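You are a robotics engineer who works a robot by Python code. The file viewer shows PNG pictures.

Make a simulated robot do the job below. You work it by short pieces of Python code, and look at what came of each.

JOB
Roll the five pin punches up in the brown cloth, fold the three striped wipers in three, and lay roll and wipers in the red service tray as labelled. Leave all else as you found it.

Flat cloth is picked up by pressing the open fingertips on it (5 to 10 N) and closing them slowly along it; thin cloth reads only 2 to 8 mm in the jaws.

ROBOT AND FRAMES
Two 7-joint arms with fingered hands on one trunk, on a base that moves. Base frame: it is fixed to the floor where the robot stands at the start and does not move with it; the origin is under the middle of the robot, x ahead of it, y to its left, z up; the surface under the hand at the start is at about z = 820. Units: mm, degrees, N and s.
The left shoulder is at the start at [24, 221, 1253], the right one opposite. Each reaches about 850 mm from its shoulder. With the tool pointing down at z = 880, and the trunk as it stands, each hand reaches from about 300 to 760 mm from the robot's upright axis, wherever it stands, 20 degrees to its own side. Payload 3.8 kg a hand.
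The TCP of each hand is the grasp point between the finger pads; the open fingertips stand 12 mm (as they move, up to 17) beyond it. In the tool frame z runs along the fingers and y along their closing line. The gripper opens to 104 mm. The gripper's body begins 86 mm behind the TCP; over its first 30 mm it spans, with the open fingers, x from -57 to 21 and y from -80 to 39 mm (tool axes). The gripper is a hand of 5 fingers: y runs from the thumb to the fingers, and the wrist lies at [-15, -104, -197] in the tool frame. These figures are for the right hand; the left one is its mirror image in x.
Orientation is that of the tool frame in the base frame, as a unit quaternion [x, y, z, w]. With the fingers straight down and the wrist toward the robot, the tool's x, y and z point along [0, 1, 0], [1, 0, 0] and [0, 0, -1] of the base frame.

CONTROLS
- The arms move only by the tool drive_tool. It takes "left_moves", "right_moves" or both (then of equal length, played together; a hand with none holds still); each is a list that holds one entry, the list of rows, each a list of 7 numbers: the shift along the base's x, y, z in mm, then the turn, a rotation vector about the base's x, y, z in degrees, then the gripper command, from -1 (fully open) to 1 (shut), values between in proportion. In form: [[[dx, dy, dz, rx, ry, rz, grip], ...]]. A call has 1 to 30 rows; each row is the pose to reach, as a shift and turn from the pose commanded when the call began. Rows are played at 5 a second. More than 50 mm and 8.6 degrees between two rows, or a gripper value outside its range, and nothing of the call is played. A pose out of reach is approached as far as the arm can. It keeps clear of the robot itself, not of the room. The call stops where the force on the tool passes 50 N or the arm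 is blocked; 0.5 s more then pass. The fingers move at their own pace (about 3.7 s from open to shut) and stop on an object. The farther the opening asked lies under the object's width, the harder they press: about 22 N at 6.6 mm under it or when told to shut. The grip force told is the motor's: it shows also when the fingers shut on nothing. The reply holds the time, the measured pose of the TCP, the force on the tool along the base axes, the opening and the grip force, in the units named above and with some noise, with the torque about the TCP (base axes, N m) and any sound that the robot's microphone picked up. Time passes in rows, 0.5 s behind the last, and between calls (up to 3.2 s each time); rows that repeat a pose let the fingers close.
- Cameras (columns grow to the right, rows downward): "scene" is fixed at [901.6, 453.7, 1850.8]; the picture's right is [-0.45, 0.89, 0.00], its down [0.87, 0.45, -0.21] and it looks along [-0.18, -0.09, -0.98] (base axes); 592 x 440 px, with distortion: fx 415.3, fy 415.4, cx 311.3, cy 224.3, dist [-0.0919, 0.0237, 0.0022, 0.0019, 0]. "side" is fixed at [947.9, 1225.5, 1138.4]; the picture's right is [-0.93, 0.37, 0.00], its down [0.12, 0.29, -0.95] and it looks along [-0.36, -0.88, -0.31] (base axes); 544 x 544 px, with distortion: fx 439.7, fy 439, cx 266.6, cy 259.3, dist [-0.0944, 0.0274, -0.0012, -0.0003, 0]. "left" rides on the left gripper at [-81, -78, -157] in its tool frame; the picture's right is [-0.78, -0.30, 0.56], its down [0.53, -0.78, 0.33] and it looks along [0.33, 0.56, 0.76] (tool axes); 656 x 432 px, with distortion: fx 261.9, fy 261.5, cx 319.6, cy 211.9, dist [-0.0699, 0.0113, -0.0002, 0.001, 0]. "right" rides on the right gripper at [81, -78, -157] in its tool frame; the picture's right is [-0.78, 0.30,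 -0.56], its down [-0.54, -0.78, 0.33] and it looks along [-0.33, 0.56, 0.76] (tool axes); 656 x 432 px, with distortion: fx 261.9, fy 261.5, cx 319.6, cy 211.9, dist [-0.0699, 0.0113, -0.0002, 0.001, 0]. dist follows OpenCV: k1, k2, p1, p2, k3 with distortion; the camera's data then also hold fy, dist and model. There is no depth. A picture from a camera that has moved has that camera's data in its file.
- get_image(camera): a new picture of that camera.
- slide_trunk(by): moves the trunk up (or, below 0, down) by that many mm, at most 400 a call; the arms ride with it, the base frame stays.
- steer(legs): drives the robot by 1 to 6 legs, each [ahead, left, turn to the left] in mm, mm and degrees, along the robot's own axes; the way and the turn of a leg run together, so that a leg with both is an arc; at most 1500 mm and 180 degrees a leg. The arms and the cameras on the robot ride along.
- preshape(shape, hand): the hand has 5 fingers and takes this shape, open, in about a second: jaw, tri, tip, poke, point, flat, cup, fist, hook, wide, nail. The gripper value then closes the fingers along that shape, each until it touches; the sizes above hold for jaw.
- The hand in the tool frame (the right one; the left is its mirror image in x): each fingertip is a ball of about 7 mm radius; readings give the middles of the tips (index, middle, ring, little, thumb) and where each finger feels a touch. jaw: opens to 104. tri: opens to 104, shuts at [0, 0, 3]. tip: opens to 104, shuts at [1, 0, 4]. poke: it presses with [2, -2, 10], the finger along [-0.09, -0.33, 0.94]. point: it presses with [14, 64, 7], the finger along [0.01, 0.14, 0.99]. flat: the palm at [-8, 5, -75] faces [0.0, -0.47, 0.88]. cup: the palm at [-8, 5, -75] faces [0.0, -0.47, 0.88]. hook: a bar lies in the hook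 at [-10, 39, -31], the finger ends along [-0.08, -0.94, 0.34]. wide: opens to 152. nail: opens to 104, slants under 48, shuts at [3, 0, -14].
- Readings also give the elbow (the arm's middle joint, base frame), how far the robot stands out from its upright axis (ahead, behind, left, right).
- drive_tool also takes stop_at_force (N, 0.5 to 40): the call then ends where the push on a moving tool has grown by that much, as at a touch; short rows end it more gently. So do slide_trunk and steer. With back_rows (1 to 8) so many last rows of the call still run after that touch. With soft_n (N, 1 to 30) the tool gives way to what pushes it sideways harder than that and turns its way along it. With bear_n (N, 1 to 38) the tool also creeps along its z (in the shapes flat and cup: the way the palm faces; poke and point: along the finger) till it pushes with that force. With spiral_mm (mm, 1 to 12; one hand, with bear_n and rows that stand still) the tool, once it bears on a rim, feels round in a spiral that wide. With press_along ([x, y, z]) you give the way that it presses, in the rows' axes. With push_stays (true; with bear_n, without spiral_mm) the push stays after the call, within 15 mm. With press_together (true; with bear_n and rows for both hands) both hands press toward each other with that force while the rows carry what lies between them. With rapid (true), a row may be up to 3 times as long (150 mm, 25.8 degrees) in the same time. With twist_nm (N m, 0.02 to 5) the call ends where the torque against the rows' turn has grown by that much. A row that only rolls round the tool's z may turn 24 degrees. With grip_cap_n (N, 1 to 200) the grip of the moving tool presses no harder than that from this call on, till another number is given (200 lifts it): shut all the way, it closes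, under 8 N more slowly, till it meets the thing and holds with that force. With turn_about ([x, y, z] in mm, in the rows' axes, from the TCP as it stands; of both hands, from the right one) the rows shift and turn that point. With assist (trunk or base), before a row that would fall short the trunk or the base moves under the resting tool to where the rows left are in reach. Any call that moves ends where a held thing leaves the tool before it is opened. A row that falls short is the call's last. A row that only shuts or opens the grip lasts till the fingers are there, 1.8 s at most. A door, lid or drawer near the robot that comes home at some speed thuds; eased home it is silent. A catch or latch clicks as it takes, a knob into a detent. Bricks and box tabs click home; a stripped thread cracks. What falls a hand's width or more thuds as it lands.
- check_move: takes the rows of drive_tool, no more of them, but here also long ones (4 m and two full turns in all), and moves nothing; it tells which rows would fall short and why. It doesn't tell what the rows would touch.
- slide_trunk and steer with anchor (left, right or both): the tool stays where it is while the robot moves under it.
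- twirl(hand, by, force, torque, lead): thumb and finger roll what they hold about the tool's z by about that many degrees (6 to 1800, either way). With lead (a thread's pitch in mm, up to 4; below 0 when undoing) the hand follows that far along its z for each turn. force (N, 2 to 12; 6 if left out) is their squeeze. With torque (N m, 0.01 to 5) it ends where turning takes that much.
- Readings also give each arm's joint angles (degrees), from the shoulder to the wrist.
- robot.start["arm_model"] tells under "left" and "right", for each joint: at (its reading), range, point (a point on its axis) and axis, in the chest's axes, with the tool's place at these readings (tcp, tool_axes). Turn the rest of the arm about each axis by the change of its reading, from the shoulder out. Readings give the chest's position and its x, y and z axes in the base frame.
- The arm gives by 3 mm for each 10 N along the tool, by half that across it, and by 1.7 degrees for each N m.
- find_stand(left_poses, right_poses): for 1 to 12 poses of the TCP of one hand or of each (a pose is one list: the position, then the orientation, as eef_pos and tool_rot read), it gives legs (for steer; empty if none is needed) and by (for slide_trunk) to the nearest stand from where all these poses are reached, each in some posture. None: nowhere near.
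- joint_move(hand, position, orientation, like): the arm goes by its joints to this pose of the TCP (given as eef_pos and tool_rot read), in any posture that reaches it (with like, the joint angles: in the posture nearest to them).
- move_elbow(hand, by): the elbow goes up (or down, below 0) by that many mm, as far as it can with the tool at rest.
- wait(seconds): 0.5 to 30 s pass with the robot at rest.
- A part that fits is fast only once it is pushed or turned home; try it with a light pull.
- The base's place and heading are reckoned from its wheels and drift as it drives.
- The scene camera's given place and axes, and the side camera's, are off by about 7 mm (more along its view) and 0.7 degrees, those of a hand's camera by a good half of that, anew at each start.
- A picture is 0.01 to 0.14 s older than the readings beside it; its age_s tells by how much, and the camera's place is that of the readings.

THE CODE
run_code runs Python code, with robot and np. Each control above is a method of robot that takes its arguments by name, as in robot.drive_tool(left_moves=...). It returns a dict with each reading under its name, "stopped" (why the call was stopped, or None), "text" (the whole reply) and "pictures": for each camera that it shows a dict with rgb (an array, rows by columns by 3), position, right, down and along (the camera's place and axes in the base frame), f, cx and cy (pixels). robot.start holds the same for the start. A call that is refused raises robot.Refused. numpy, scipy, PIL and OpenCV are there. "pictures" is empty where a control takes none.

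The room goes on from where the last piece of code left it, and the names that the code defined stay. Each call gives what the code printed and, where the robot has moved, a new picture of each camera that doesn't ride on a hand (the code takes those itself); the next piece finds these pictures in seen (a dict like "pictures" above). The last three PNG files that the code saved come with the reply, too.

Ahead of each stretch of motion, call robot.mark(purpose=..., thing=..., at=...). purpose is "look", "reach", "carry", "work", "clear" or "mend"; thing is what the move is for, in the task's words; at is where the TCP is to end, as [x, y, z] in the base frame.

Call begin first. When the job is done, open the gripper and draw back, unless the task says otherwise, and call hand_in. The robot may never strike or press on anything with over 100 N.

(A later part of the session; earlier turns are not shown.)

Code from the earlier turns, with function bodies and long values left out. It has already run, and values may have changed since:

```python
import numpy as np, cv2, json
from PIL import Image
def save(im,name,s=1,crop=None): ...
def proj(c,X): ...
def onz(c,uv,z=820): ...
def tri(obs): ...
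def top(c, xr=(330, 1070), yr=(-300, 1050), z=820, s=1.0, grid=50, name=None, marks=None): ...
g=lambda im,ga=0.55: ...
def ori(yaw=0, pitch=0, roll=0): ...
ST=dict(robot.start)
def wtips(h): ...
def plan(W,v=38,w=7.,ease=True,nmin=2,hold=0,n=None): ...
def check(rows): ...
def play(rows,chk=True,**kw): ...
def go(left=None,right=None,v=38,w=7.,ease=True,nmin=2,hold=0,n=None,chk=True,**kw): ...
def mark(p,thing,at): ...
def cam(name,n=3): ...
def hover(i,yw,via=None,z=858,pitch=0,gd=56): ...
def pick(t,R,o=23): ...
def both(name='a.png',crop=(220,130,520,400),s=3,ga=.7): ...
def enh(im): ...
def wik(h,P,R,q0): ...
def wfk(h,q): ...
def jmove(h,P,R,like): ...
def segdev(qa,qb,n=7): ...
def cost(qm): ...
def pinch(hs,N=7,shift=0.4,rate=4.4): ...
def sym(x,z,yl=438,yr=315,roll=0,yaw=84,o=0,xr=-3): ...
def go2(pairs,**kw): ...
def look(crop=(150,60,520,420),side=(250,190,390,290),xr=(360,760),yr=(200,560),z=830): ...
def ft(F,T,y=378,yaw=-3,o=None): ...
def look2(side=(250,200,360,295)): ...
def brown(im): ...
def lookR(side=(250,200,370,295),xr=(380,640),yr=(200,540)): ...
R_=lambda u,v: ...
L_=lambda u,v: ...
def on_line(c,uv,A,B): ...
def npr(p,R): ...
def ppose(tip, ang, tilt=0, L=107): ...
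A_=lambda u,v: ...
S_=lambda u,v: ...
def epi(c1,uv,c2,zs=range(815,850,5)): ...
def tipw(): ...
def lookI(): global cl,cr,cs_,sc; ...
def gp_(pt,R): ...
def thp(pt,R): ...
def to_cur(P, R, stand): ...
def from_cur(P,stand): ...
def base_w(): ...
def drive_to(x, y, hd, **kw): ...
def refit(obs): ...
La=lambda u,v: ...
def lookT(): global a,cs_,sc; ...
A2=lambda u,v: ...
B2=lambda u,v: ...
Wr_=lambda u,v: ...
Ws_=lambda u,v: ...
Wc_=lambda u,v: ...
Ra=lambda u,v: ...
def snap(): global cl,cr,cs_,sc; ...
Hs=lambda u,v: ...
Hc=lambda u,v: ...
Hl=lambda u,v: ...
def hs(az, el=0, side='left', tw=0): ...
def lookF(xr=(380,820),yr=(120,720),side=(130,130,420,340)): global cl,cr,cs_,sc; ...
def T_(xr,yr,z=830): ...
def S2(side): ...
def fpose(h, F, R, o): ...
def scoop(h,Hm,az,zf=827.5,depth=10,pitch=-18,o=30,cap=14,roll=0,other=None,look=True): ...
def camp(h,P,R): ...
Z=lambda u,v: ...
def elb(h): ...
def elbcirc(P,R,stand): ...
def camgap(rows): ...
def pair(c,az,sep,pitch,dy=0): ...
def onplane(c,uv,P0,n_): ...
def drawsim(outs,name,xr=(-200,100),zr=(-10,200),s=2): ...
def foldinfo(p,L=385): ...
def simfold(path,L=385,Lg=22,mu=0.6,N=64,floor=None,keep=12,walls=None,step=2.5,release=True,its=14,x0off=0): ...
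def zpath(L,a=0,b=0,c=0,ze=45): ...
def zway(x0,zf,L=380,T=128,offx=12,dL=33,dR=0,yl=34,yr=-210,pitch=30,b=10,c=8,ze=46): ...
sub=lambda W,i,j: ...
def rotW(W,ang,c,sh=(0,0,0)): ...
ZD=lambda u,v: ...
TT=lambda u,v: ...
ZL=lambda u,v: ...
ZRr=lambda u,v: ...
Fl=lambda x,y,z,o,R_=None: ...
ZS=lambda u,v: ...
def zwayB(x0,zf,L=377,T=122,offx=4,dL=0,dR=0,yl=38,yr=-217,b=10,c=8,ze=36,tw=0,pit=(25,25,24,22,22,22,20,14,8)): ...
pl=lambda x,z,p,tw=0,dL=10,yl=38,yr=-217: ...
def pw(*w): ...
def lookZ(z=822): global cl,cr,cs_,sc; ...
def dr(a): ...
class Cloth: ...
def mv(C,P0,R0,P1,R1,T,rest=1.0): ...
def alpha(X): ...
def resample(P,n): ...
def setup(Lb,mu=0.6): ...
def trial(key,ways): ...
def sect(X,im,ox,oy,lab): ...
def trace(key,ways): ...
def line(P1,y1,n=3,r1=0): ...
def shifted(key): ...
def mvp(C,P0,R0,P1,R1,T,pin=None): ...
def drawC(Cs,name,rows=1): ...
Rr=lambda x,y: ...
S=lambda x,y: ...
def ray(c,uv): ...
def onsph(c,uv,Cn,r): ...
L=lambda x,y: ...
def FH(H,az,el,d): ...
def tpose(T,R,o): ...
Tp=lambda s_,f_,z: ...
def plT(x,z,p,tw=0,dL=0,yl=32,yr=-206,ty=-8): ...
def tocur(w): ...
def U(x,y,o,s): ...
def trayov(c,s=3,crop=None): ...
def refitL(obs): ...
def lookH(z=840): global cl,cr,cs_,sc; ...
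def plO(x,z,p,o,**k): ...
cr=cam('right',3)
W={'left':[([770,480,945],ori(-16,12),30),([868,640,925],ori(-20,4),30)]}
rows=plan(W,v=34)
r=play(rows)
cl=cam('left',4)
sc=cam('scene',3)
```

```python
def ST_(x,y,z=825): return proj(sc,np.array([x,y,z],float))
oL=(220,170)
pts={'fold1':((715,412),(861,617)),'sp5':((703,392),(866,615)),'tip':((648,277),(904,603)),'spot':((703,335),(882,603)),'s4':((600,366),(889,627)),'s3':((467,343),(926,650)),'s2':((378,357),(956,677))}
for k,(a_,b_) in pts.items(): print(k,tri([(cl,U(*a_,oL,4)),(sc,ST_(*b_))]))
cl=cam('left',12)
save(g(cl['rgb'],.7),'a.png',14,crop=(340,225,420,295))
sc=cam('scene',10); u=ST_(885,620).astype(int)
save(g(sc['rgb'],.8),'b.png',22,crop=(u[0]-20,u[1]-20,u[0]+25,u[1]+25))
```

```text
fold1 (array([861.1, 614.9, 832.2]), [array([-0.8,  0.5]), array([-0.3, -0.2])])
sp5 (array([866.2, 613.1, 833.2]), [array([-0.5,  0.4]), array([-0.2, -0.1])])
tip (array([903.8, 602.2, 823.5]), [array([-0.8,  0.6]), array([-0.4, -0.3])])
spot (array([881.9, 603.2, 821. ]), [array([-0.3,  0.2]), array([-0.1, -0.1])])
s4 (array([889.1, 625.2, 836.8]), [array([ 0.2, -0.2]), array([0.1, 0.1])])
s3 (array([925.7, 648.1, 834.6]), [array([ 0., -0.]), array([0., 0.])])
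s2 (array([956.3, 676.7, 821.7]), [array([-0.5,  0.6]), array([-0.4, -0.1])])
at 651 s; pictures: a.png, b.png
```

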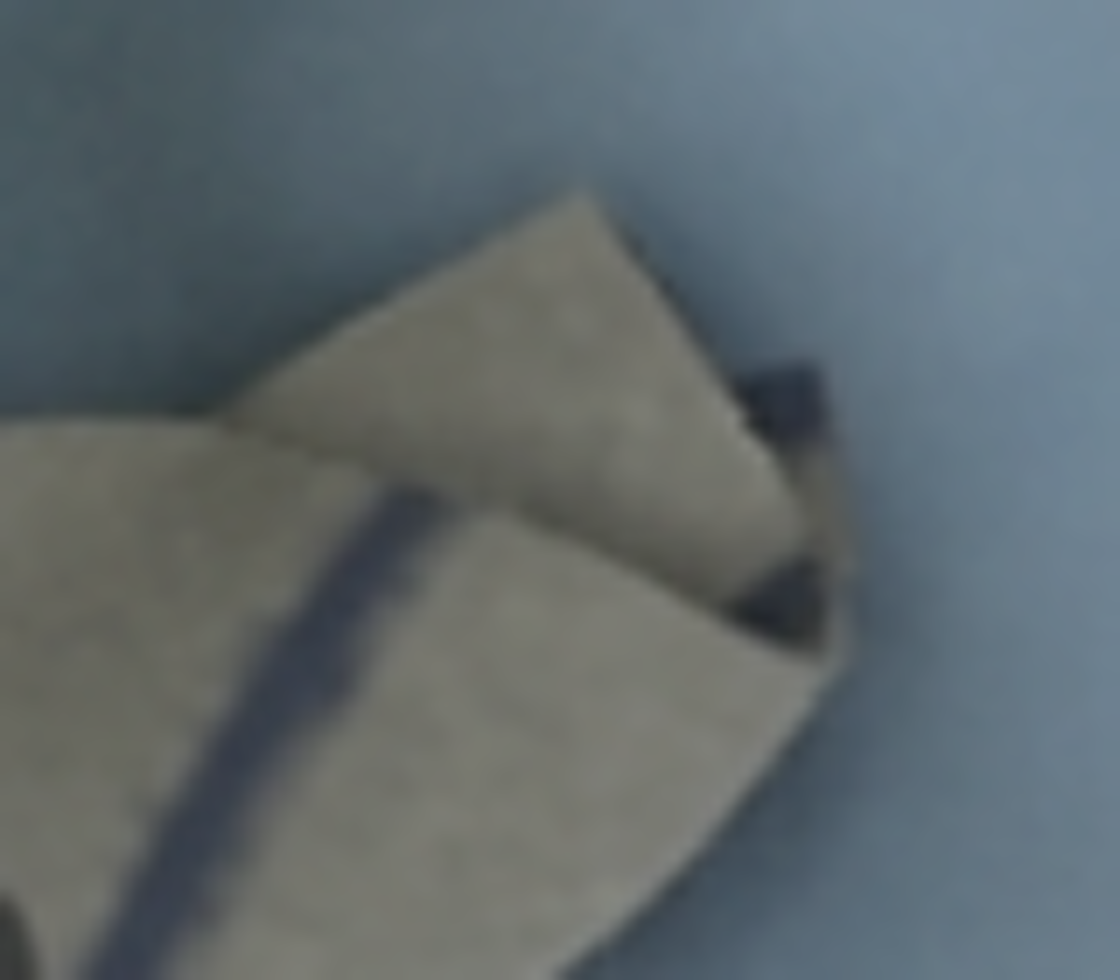

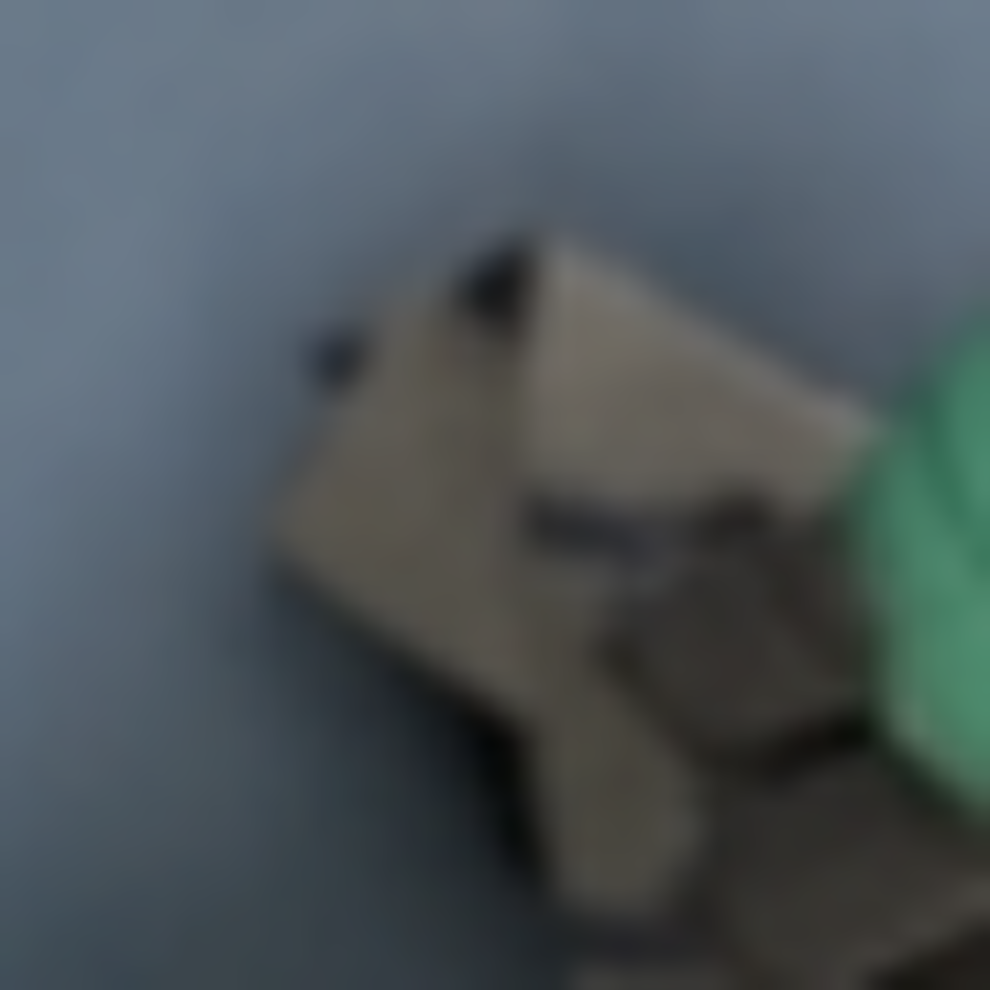

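```python
R=ori(-3,0)
rows=plan({'left':[([948,708,882],R,34),([948,708,828],R,34)]},v=24)
print(check(rows))
for yw,p,x in [(-3,0,948),(-3,-8,945),(-15,0,948),(-3,0,970)]:
    print(yw,p,x,wik('left',np.array([x,708,828.]),ori(yw,p),ST['left_joint angles']))
cs_=cam('side',6)
for uv in [(135,655),(435,760),(555,910),(385,755)]:
    print(uv,[np.round(onz(cs_,U(*uv,(70,305),9),z)) for z in (818,825,835)])
```

```text
every row is in reach
-3 0 948 (array([  85.5,   60.6, -126.4,   55.2,   76.7,  -23.6,   55.1]), np.float64(0.12964248640038953), array([[ 258.2,  690.3, 1248.2],
       [ 301.1,  744.4, 1248.2],
       [ 382. ,  777.5, 1242.7],
       [ 577.8,  834.4, 1209.8],
       [ 672. ,  818.2, 1157.5],
       [ 833.2,  739.1, 1025.2],
       [ 866.4,  737.9,  981.3]]))
-3 -8 945 (array([  82.4,   56.4, -122.1,   44.8,  100.2,  -31.5,   31.2]), np.float64(0.2670053837981772), array([[ 258.2,  690.3, 1248.2],
       [ 301.1,  744.4, 1248.2],
       [ 383.9,  771.7, 1239.5],
       [ 582.1,  813.9, 1199.8],
       [ 681.4,  804.6, 1155.9],
       [ 858.6,  738. , 1037.9],
       [ 885.3,  737.1,  989.8]]))
-15 0 948 (array([  84. ,   61.4, -125.4,   52.4,  100.2,  -18.1,   21.8]), np.float64(0.34352022592813936), array([[ 258.2,  690.3, 1248.2],
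       [ 301.1,  744.4, 1248.2],
       [ 381.4,  778.8, 1241.8],
       [ 575.8,  838.7, 1206.6],
       [ 671.7,  828.4, 1155.8],
       [ 839.2,  760.1, 1025.2],
       [ 871.3,  752.1,  981.3]]))
-3 0 970 (array([  81.2,   55.4, -123.6,   43.8,   91.8,  -23.1,   40.3]), np.float64(0.0596187159745784), array([[ 258.2,  690.3, 1248.2],
       [ 301.1,  744.4, 1248.2],
       [ 384.1,  770.5, 1238.2],
       [ 582. ,  810.3, 1194.6],
       [ 680.6,  802.3, 1148.7],
       [ 855.3,  739.5, 1025.2],
       [ 888.4,  738.3,  981.3]]))
(135, 655) [array([987., 711., 818.]), array([986., 723., 825.]), array([985., 739., 835.])]
(435, 760) [array([949., 752., 818.]), array([949., 762., 825.]), array([949., 778., 835.])]
(555, 910) [array([937., 791., 818.]), array([937., 800., 825.]), array([938., 814., 835.])]
(385, 755) [array([955., 748., 818.]), array([955., 759., 825.]), array([955., 774., 835.])]
at 651 s; pictures: scene, side
```

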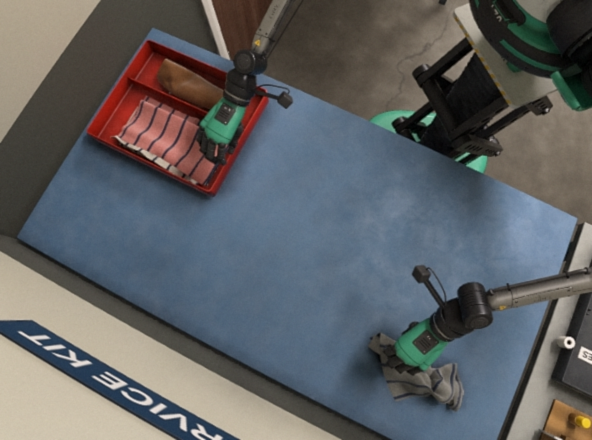

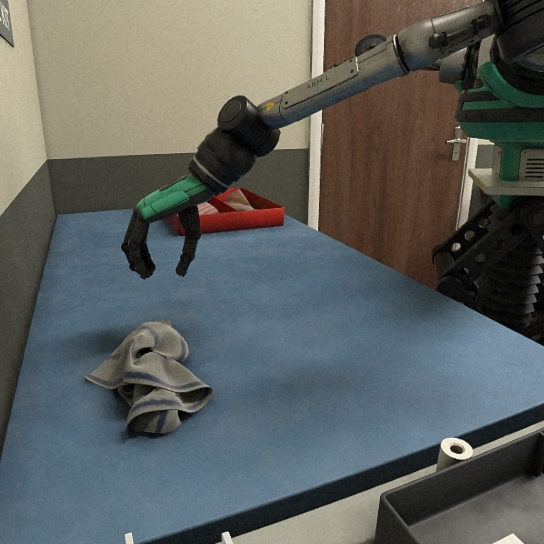

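```python
R=ori(-3,0)
mark('reach','grey striped wiper corner',[951,711,828])
r=go(left=[([925,690,905],ori(-9,1),32),([951,711,862],R,32)],v=24)
cl=cam('left',4); sc=cam('scene',3); cs_=cam('side',3)
save(g(cl['rgb'],.8),'a.png',5,crop=(220,170,460,400))
top(dict(cl,rgb=g(cl['rgb'],.85)),xr=(880,1020),yr=(620,780),z=818,s=7,grid=10,name='b.png',marks=wtips('left')[[0,1,2,4]])
save(g(cs_['rgb'],.8),'c.png',8,crop=(60,290,220,440))
print(wtips('left'))
```

```text
> left joints allow a turn about the tool's z of: [0.0, -60.0]
left W [951.7 711.  862. ] ypr [-2.9  0.  -0.2] F [0.0, -0.2, -0.1] open 31.0 gf 0.1 q [89, 65, -123, 59, 75, -28, 52] elb [ 573.  852. 1223.]
[[974.3 703.4 858.3]
 [974.8 721.4 857.8]
 [976.3 738.7 861.3]
 [978.6 753.1 874.4]
 [927.2 712.2 858.7]]
at 653 s; pictures: scene, side, a.png, b.png, c.png
```

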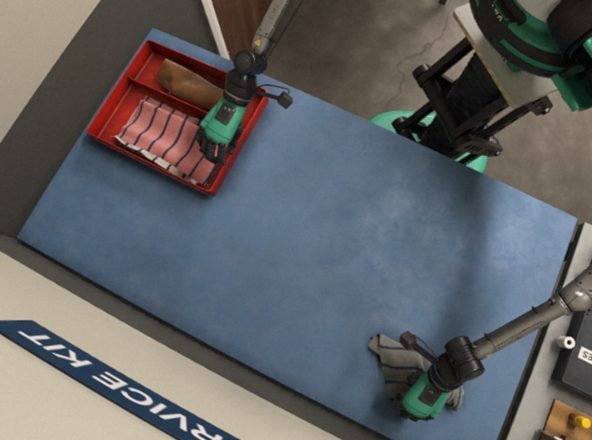

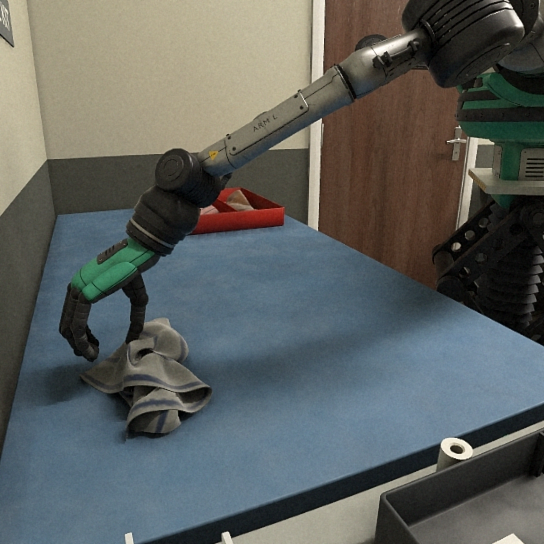

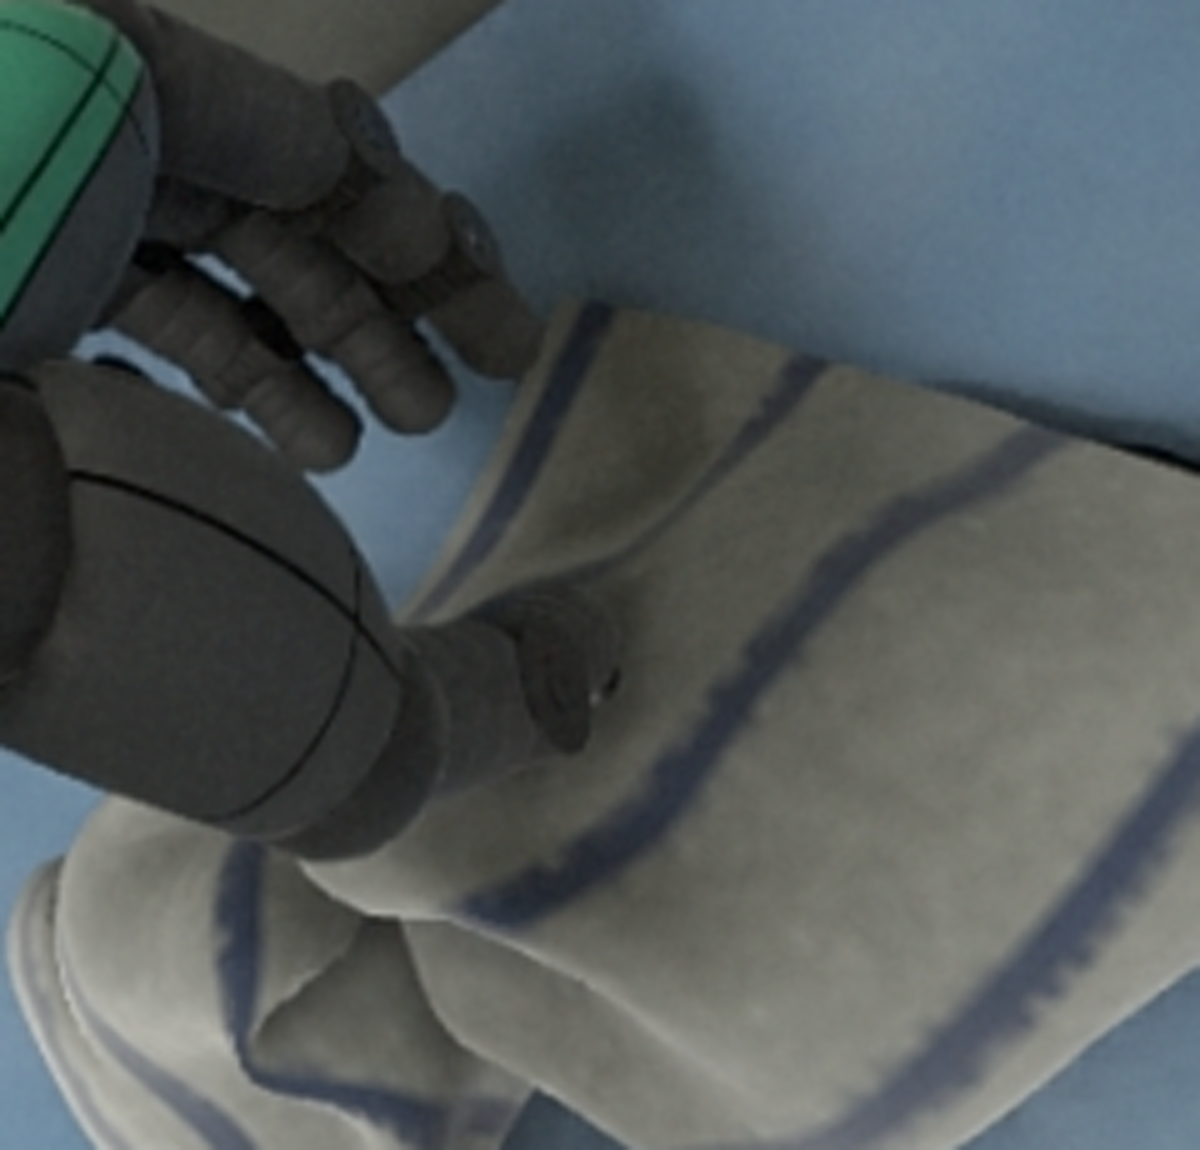

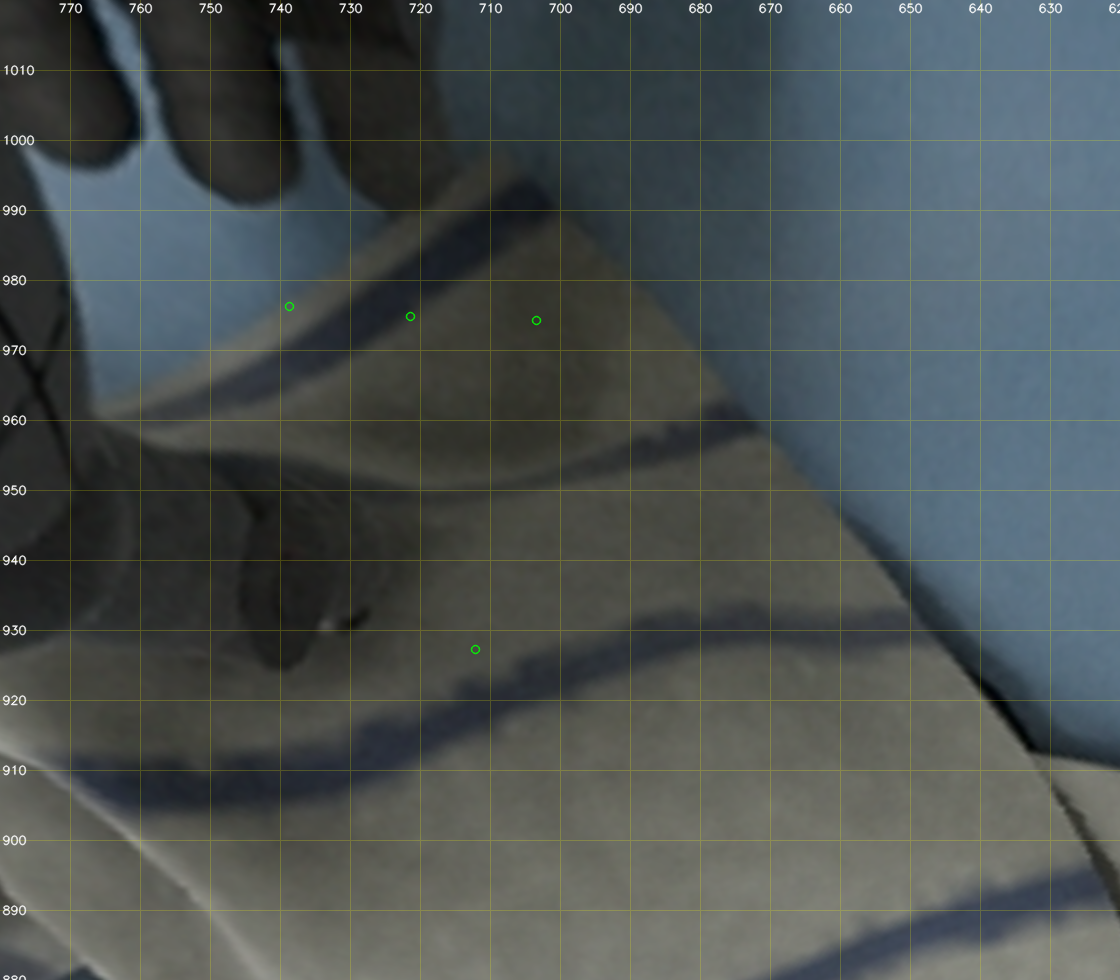

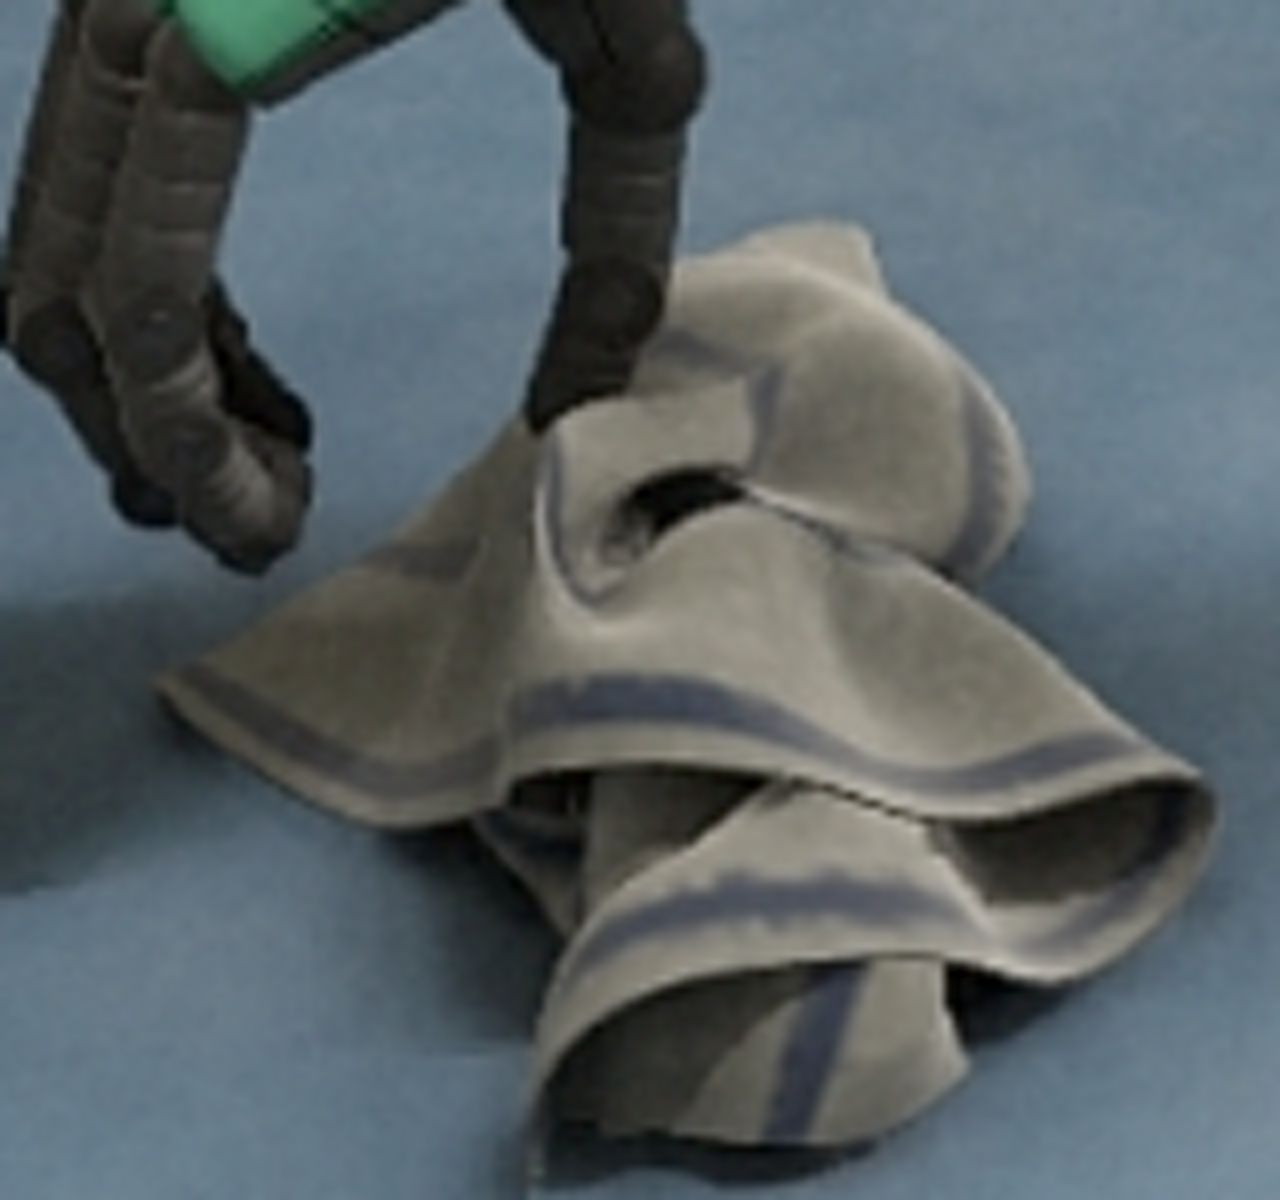

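```python
mark('reach','grey striped wiper corner',[964,707,828])
r=go(left=[([961,708,858],R,32),([964,707,836],R,32)],v=9)
def lookC(xr=(880,1030),yr=(630,790)):
    global cl,sc,cs_
    cl=cam('left',4); sc=cam('scene',3); cs_=cam('side',3)
    save(g(cl['rgb'],.8),'a.png',5,crop=(220,170,460,400))
    top(dict(cl,rgb=g(cl['rgb'],.85)),xr=xr,yr=yr,z=818,s=7,grid=10,name='b.png',marks=wtips('left')[[0,1,2,4]])
    save(g(cs_['rgb'],.8),'c.png',8,crop=(55,290,215,440))
    print(wtips('left'))
lookC()
```

```text
> left joints allow a turn about the tool's z of: [0.0, -50.0]
left W [963.5 706.7 835.6] ypr [-2.9  0.1 -0.1] F [0.0, -0.3, 0.4] open 31.0 gf 0.1 q [82, 59, -120, 49, 83, -25, 46] elb [ 579.  825. 1202.]
[[986.2 699.1 831.9]
 [986.7 717.1 831.4]
 [988.2 734.4 835. ]
 [990.4 748.7 848.1]
 [939.  707.9 832.3]]
at 655 s; pictures: scene, side, a.png, b.png, c.png
```

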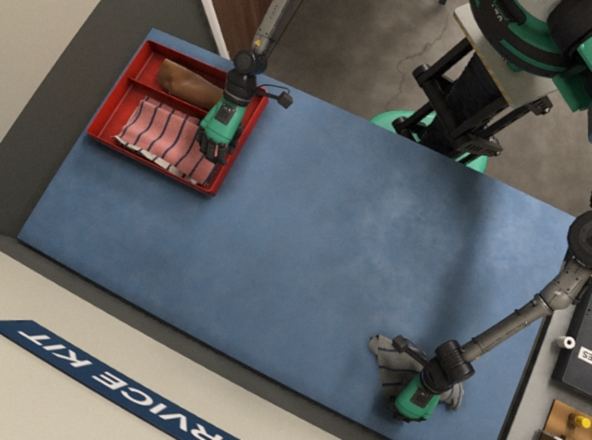

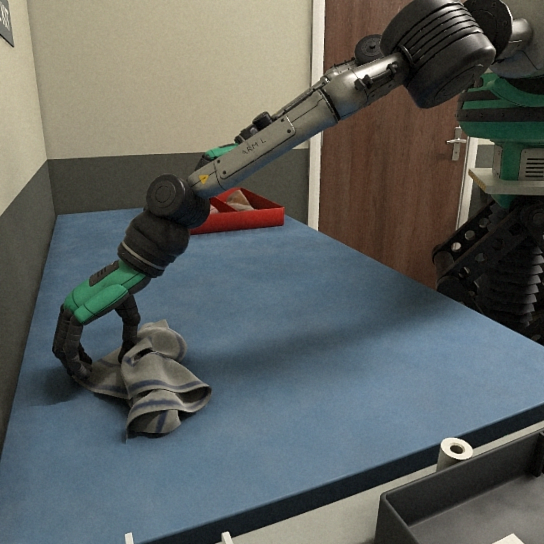

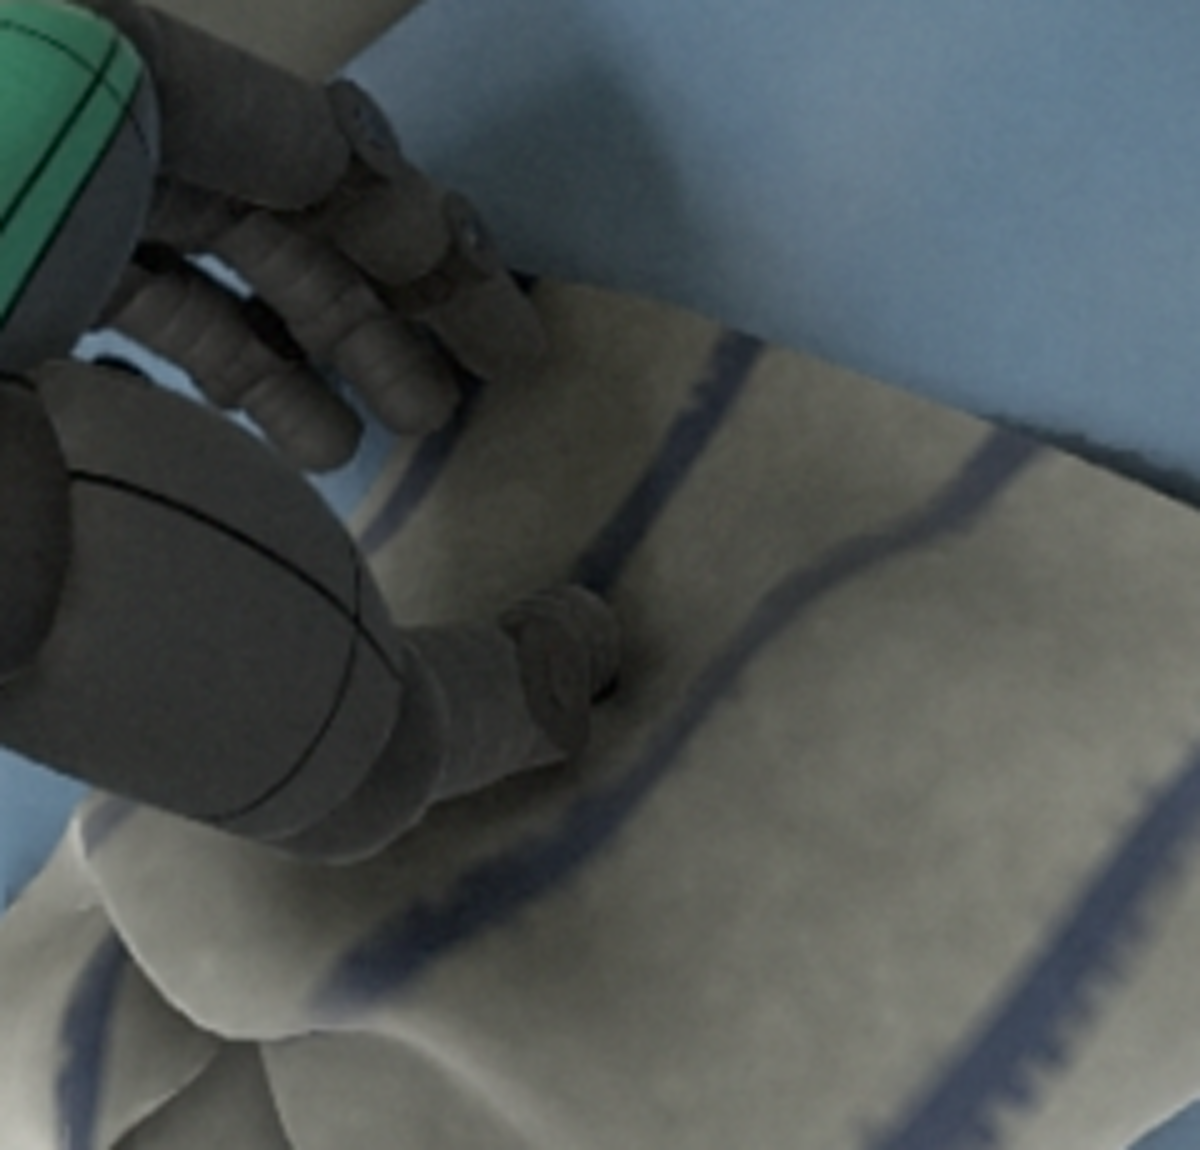

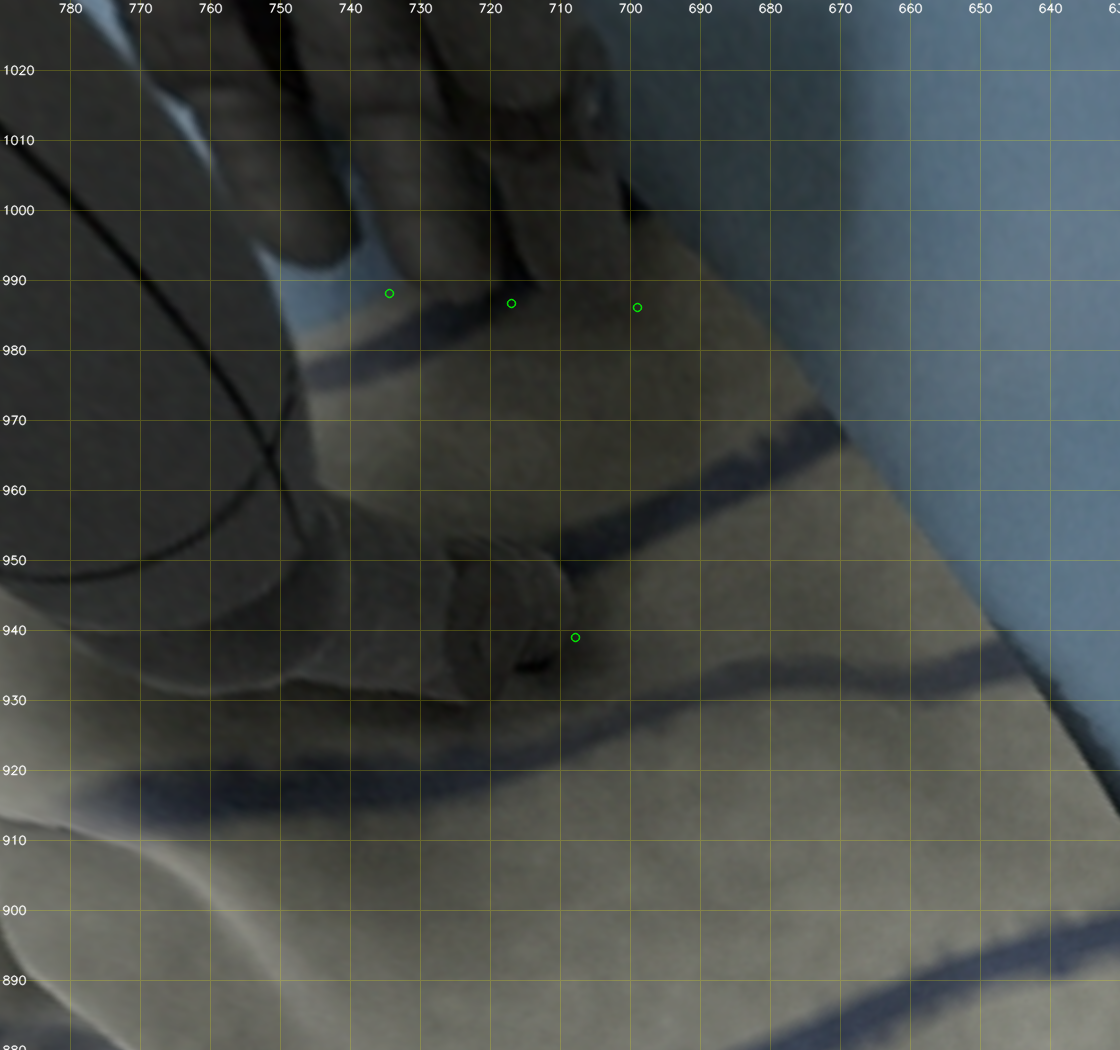

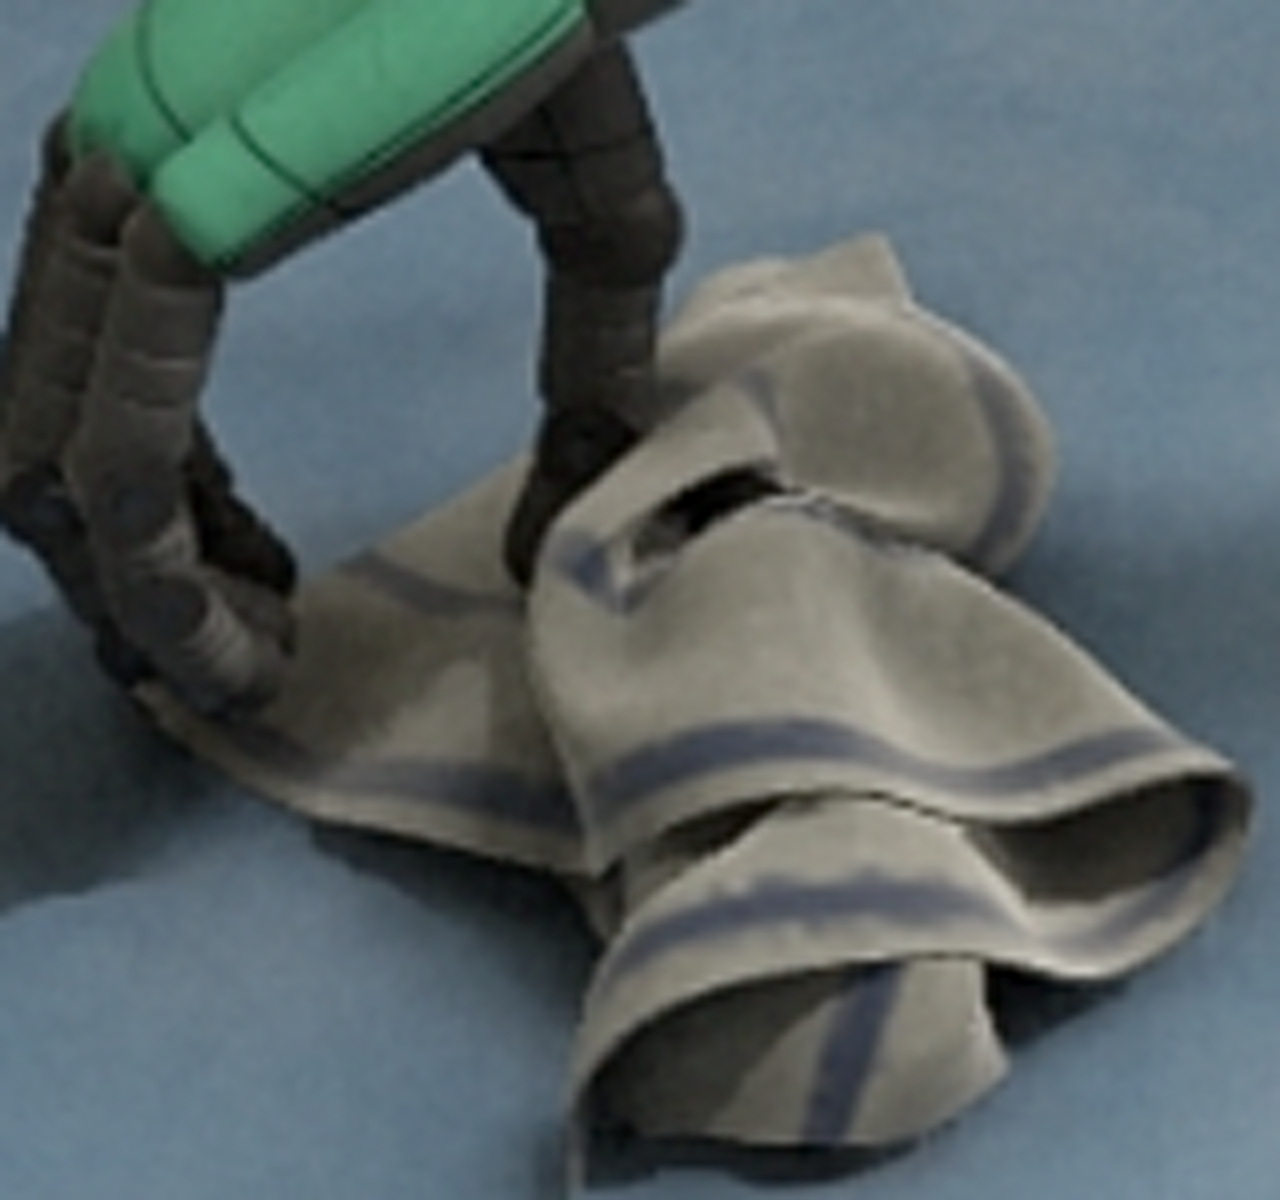

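```python
mark('reach','grey striped wiper corner',[966,706,828])
go(left=[([966,706,829],R,34)],n=2,ease=False)
pinch({'left':([966,706],R,34,828.5)},N=7,shift=0.0,rate=3.6)
lookC()
```

```text
> left joints allow a turn about the tool's z of: [0.0, -50.0]
left W [965.4 706.6 829.4] ypr [-2.9 -0.2  0.2] F [0.0, -0.2, 0.7] open 33.1 gf 0.0 q [80, 57, -119, 46, 85, -25, 44] elb [ 580.  818. 1195.]
  > left_mean force: [-0.69, 0.25, 6.04]
  > right_mean force: [0.53, -0.73, 0.67]
  > left joints allow a turn about the tool's z of: [0.0, -40.0]
left W [966.2 704.8 827.3] ypr [-2.9  0.  -0.2] F [-1.0, 0.3, 6.3] open 34.6 gf 0.0 q [79, 56, -119, 45, 87, -24, 42] elb [ 580.  815. 1192.]
[989.5 697.6 822.7 991.2 715.1 823.8 941.  706.5 823.5]
  > left_mean force: [0.24, -0.1, 6.76]
  > right_mean force: [0.59, -0.7, 0.57]
  > left joints allow a turn about the tool's z of: [0.0, -40.0]
left W [967.9 705.9 825.6] ypr [-2.9  0.5 -0.3] F [-0.5, 0.9, 7.7] open 6.8 gf 21.9 q [78, 56, -118, 44, 87, -24, 42] elb [ 580.  814. 1190.]
left [[-6.2, 8.7, 3.1], [10.5, 10.3, 3.0], [27.9, 6.2, 0.1], [43.2, 7.3, -12.2], [-1.7, -2.7, -0.4]]
[[976.3 699.2 822.6]
 [978.8 715.8 822.6]
 [975.5 733.4 825.4]
 [977.3 748.7 837.6]
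 [965.1 704.3 826. ]]
at 661 s; pictures: scene, side, a.png, b.png, c.png
```

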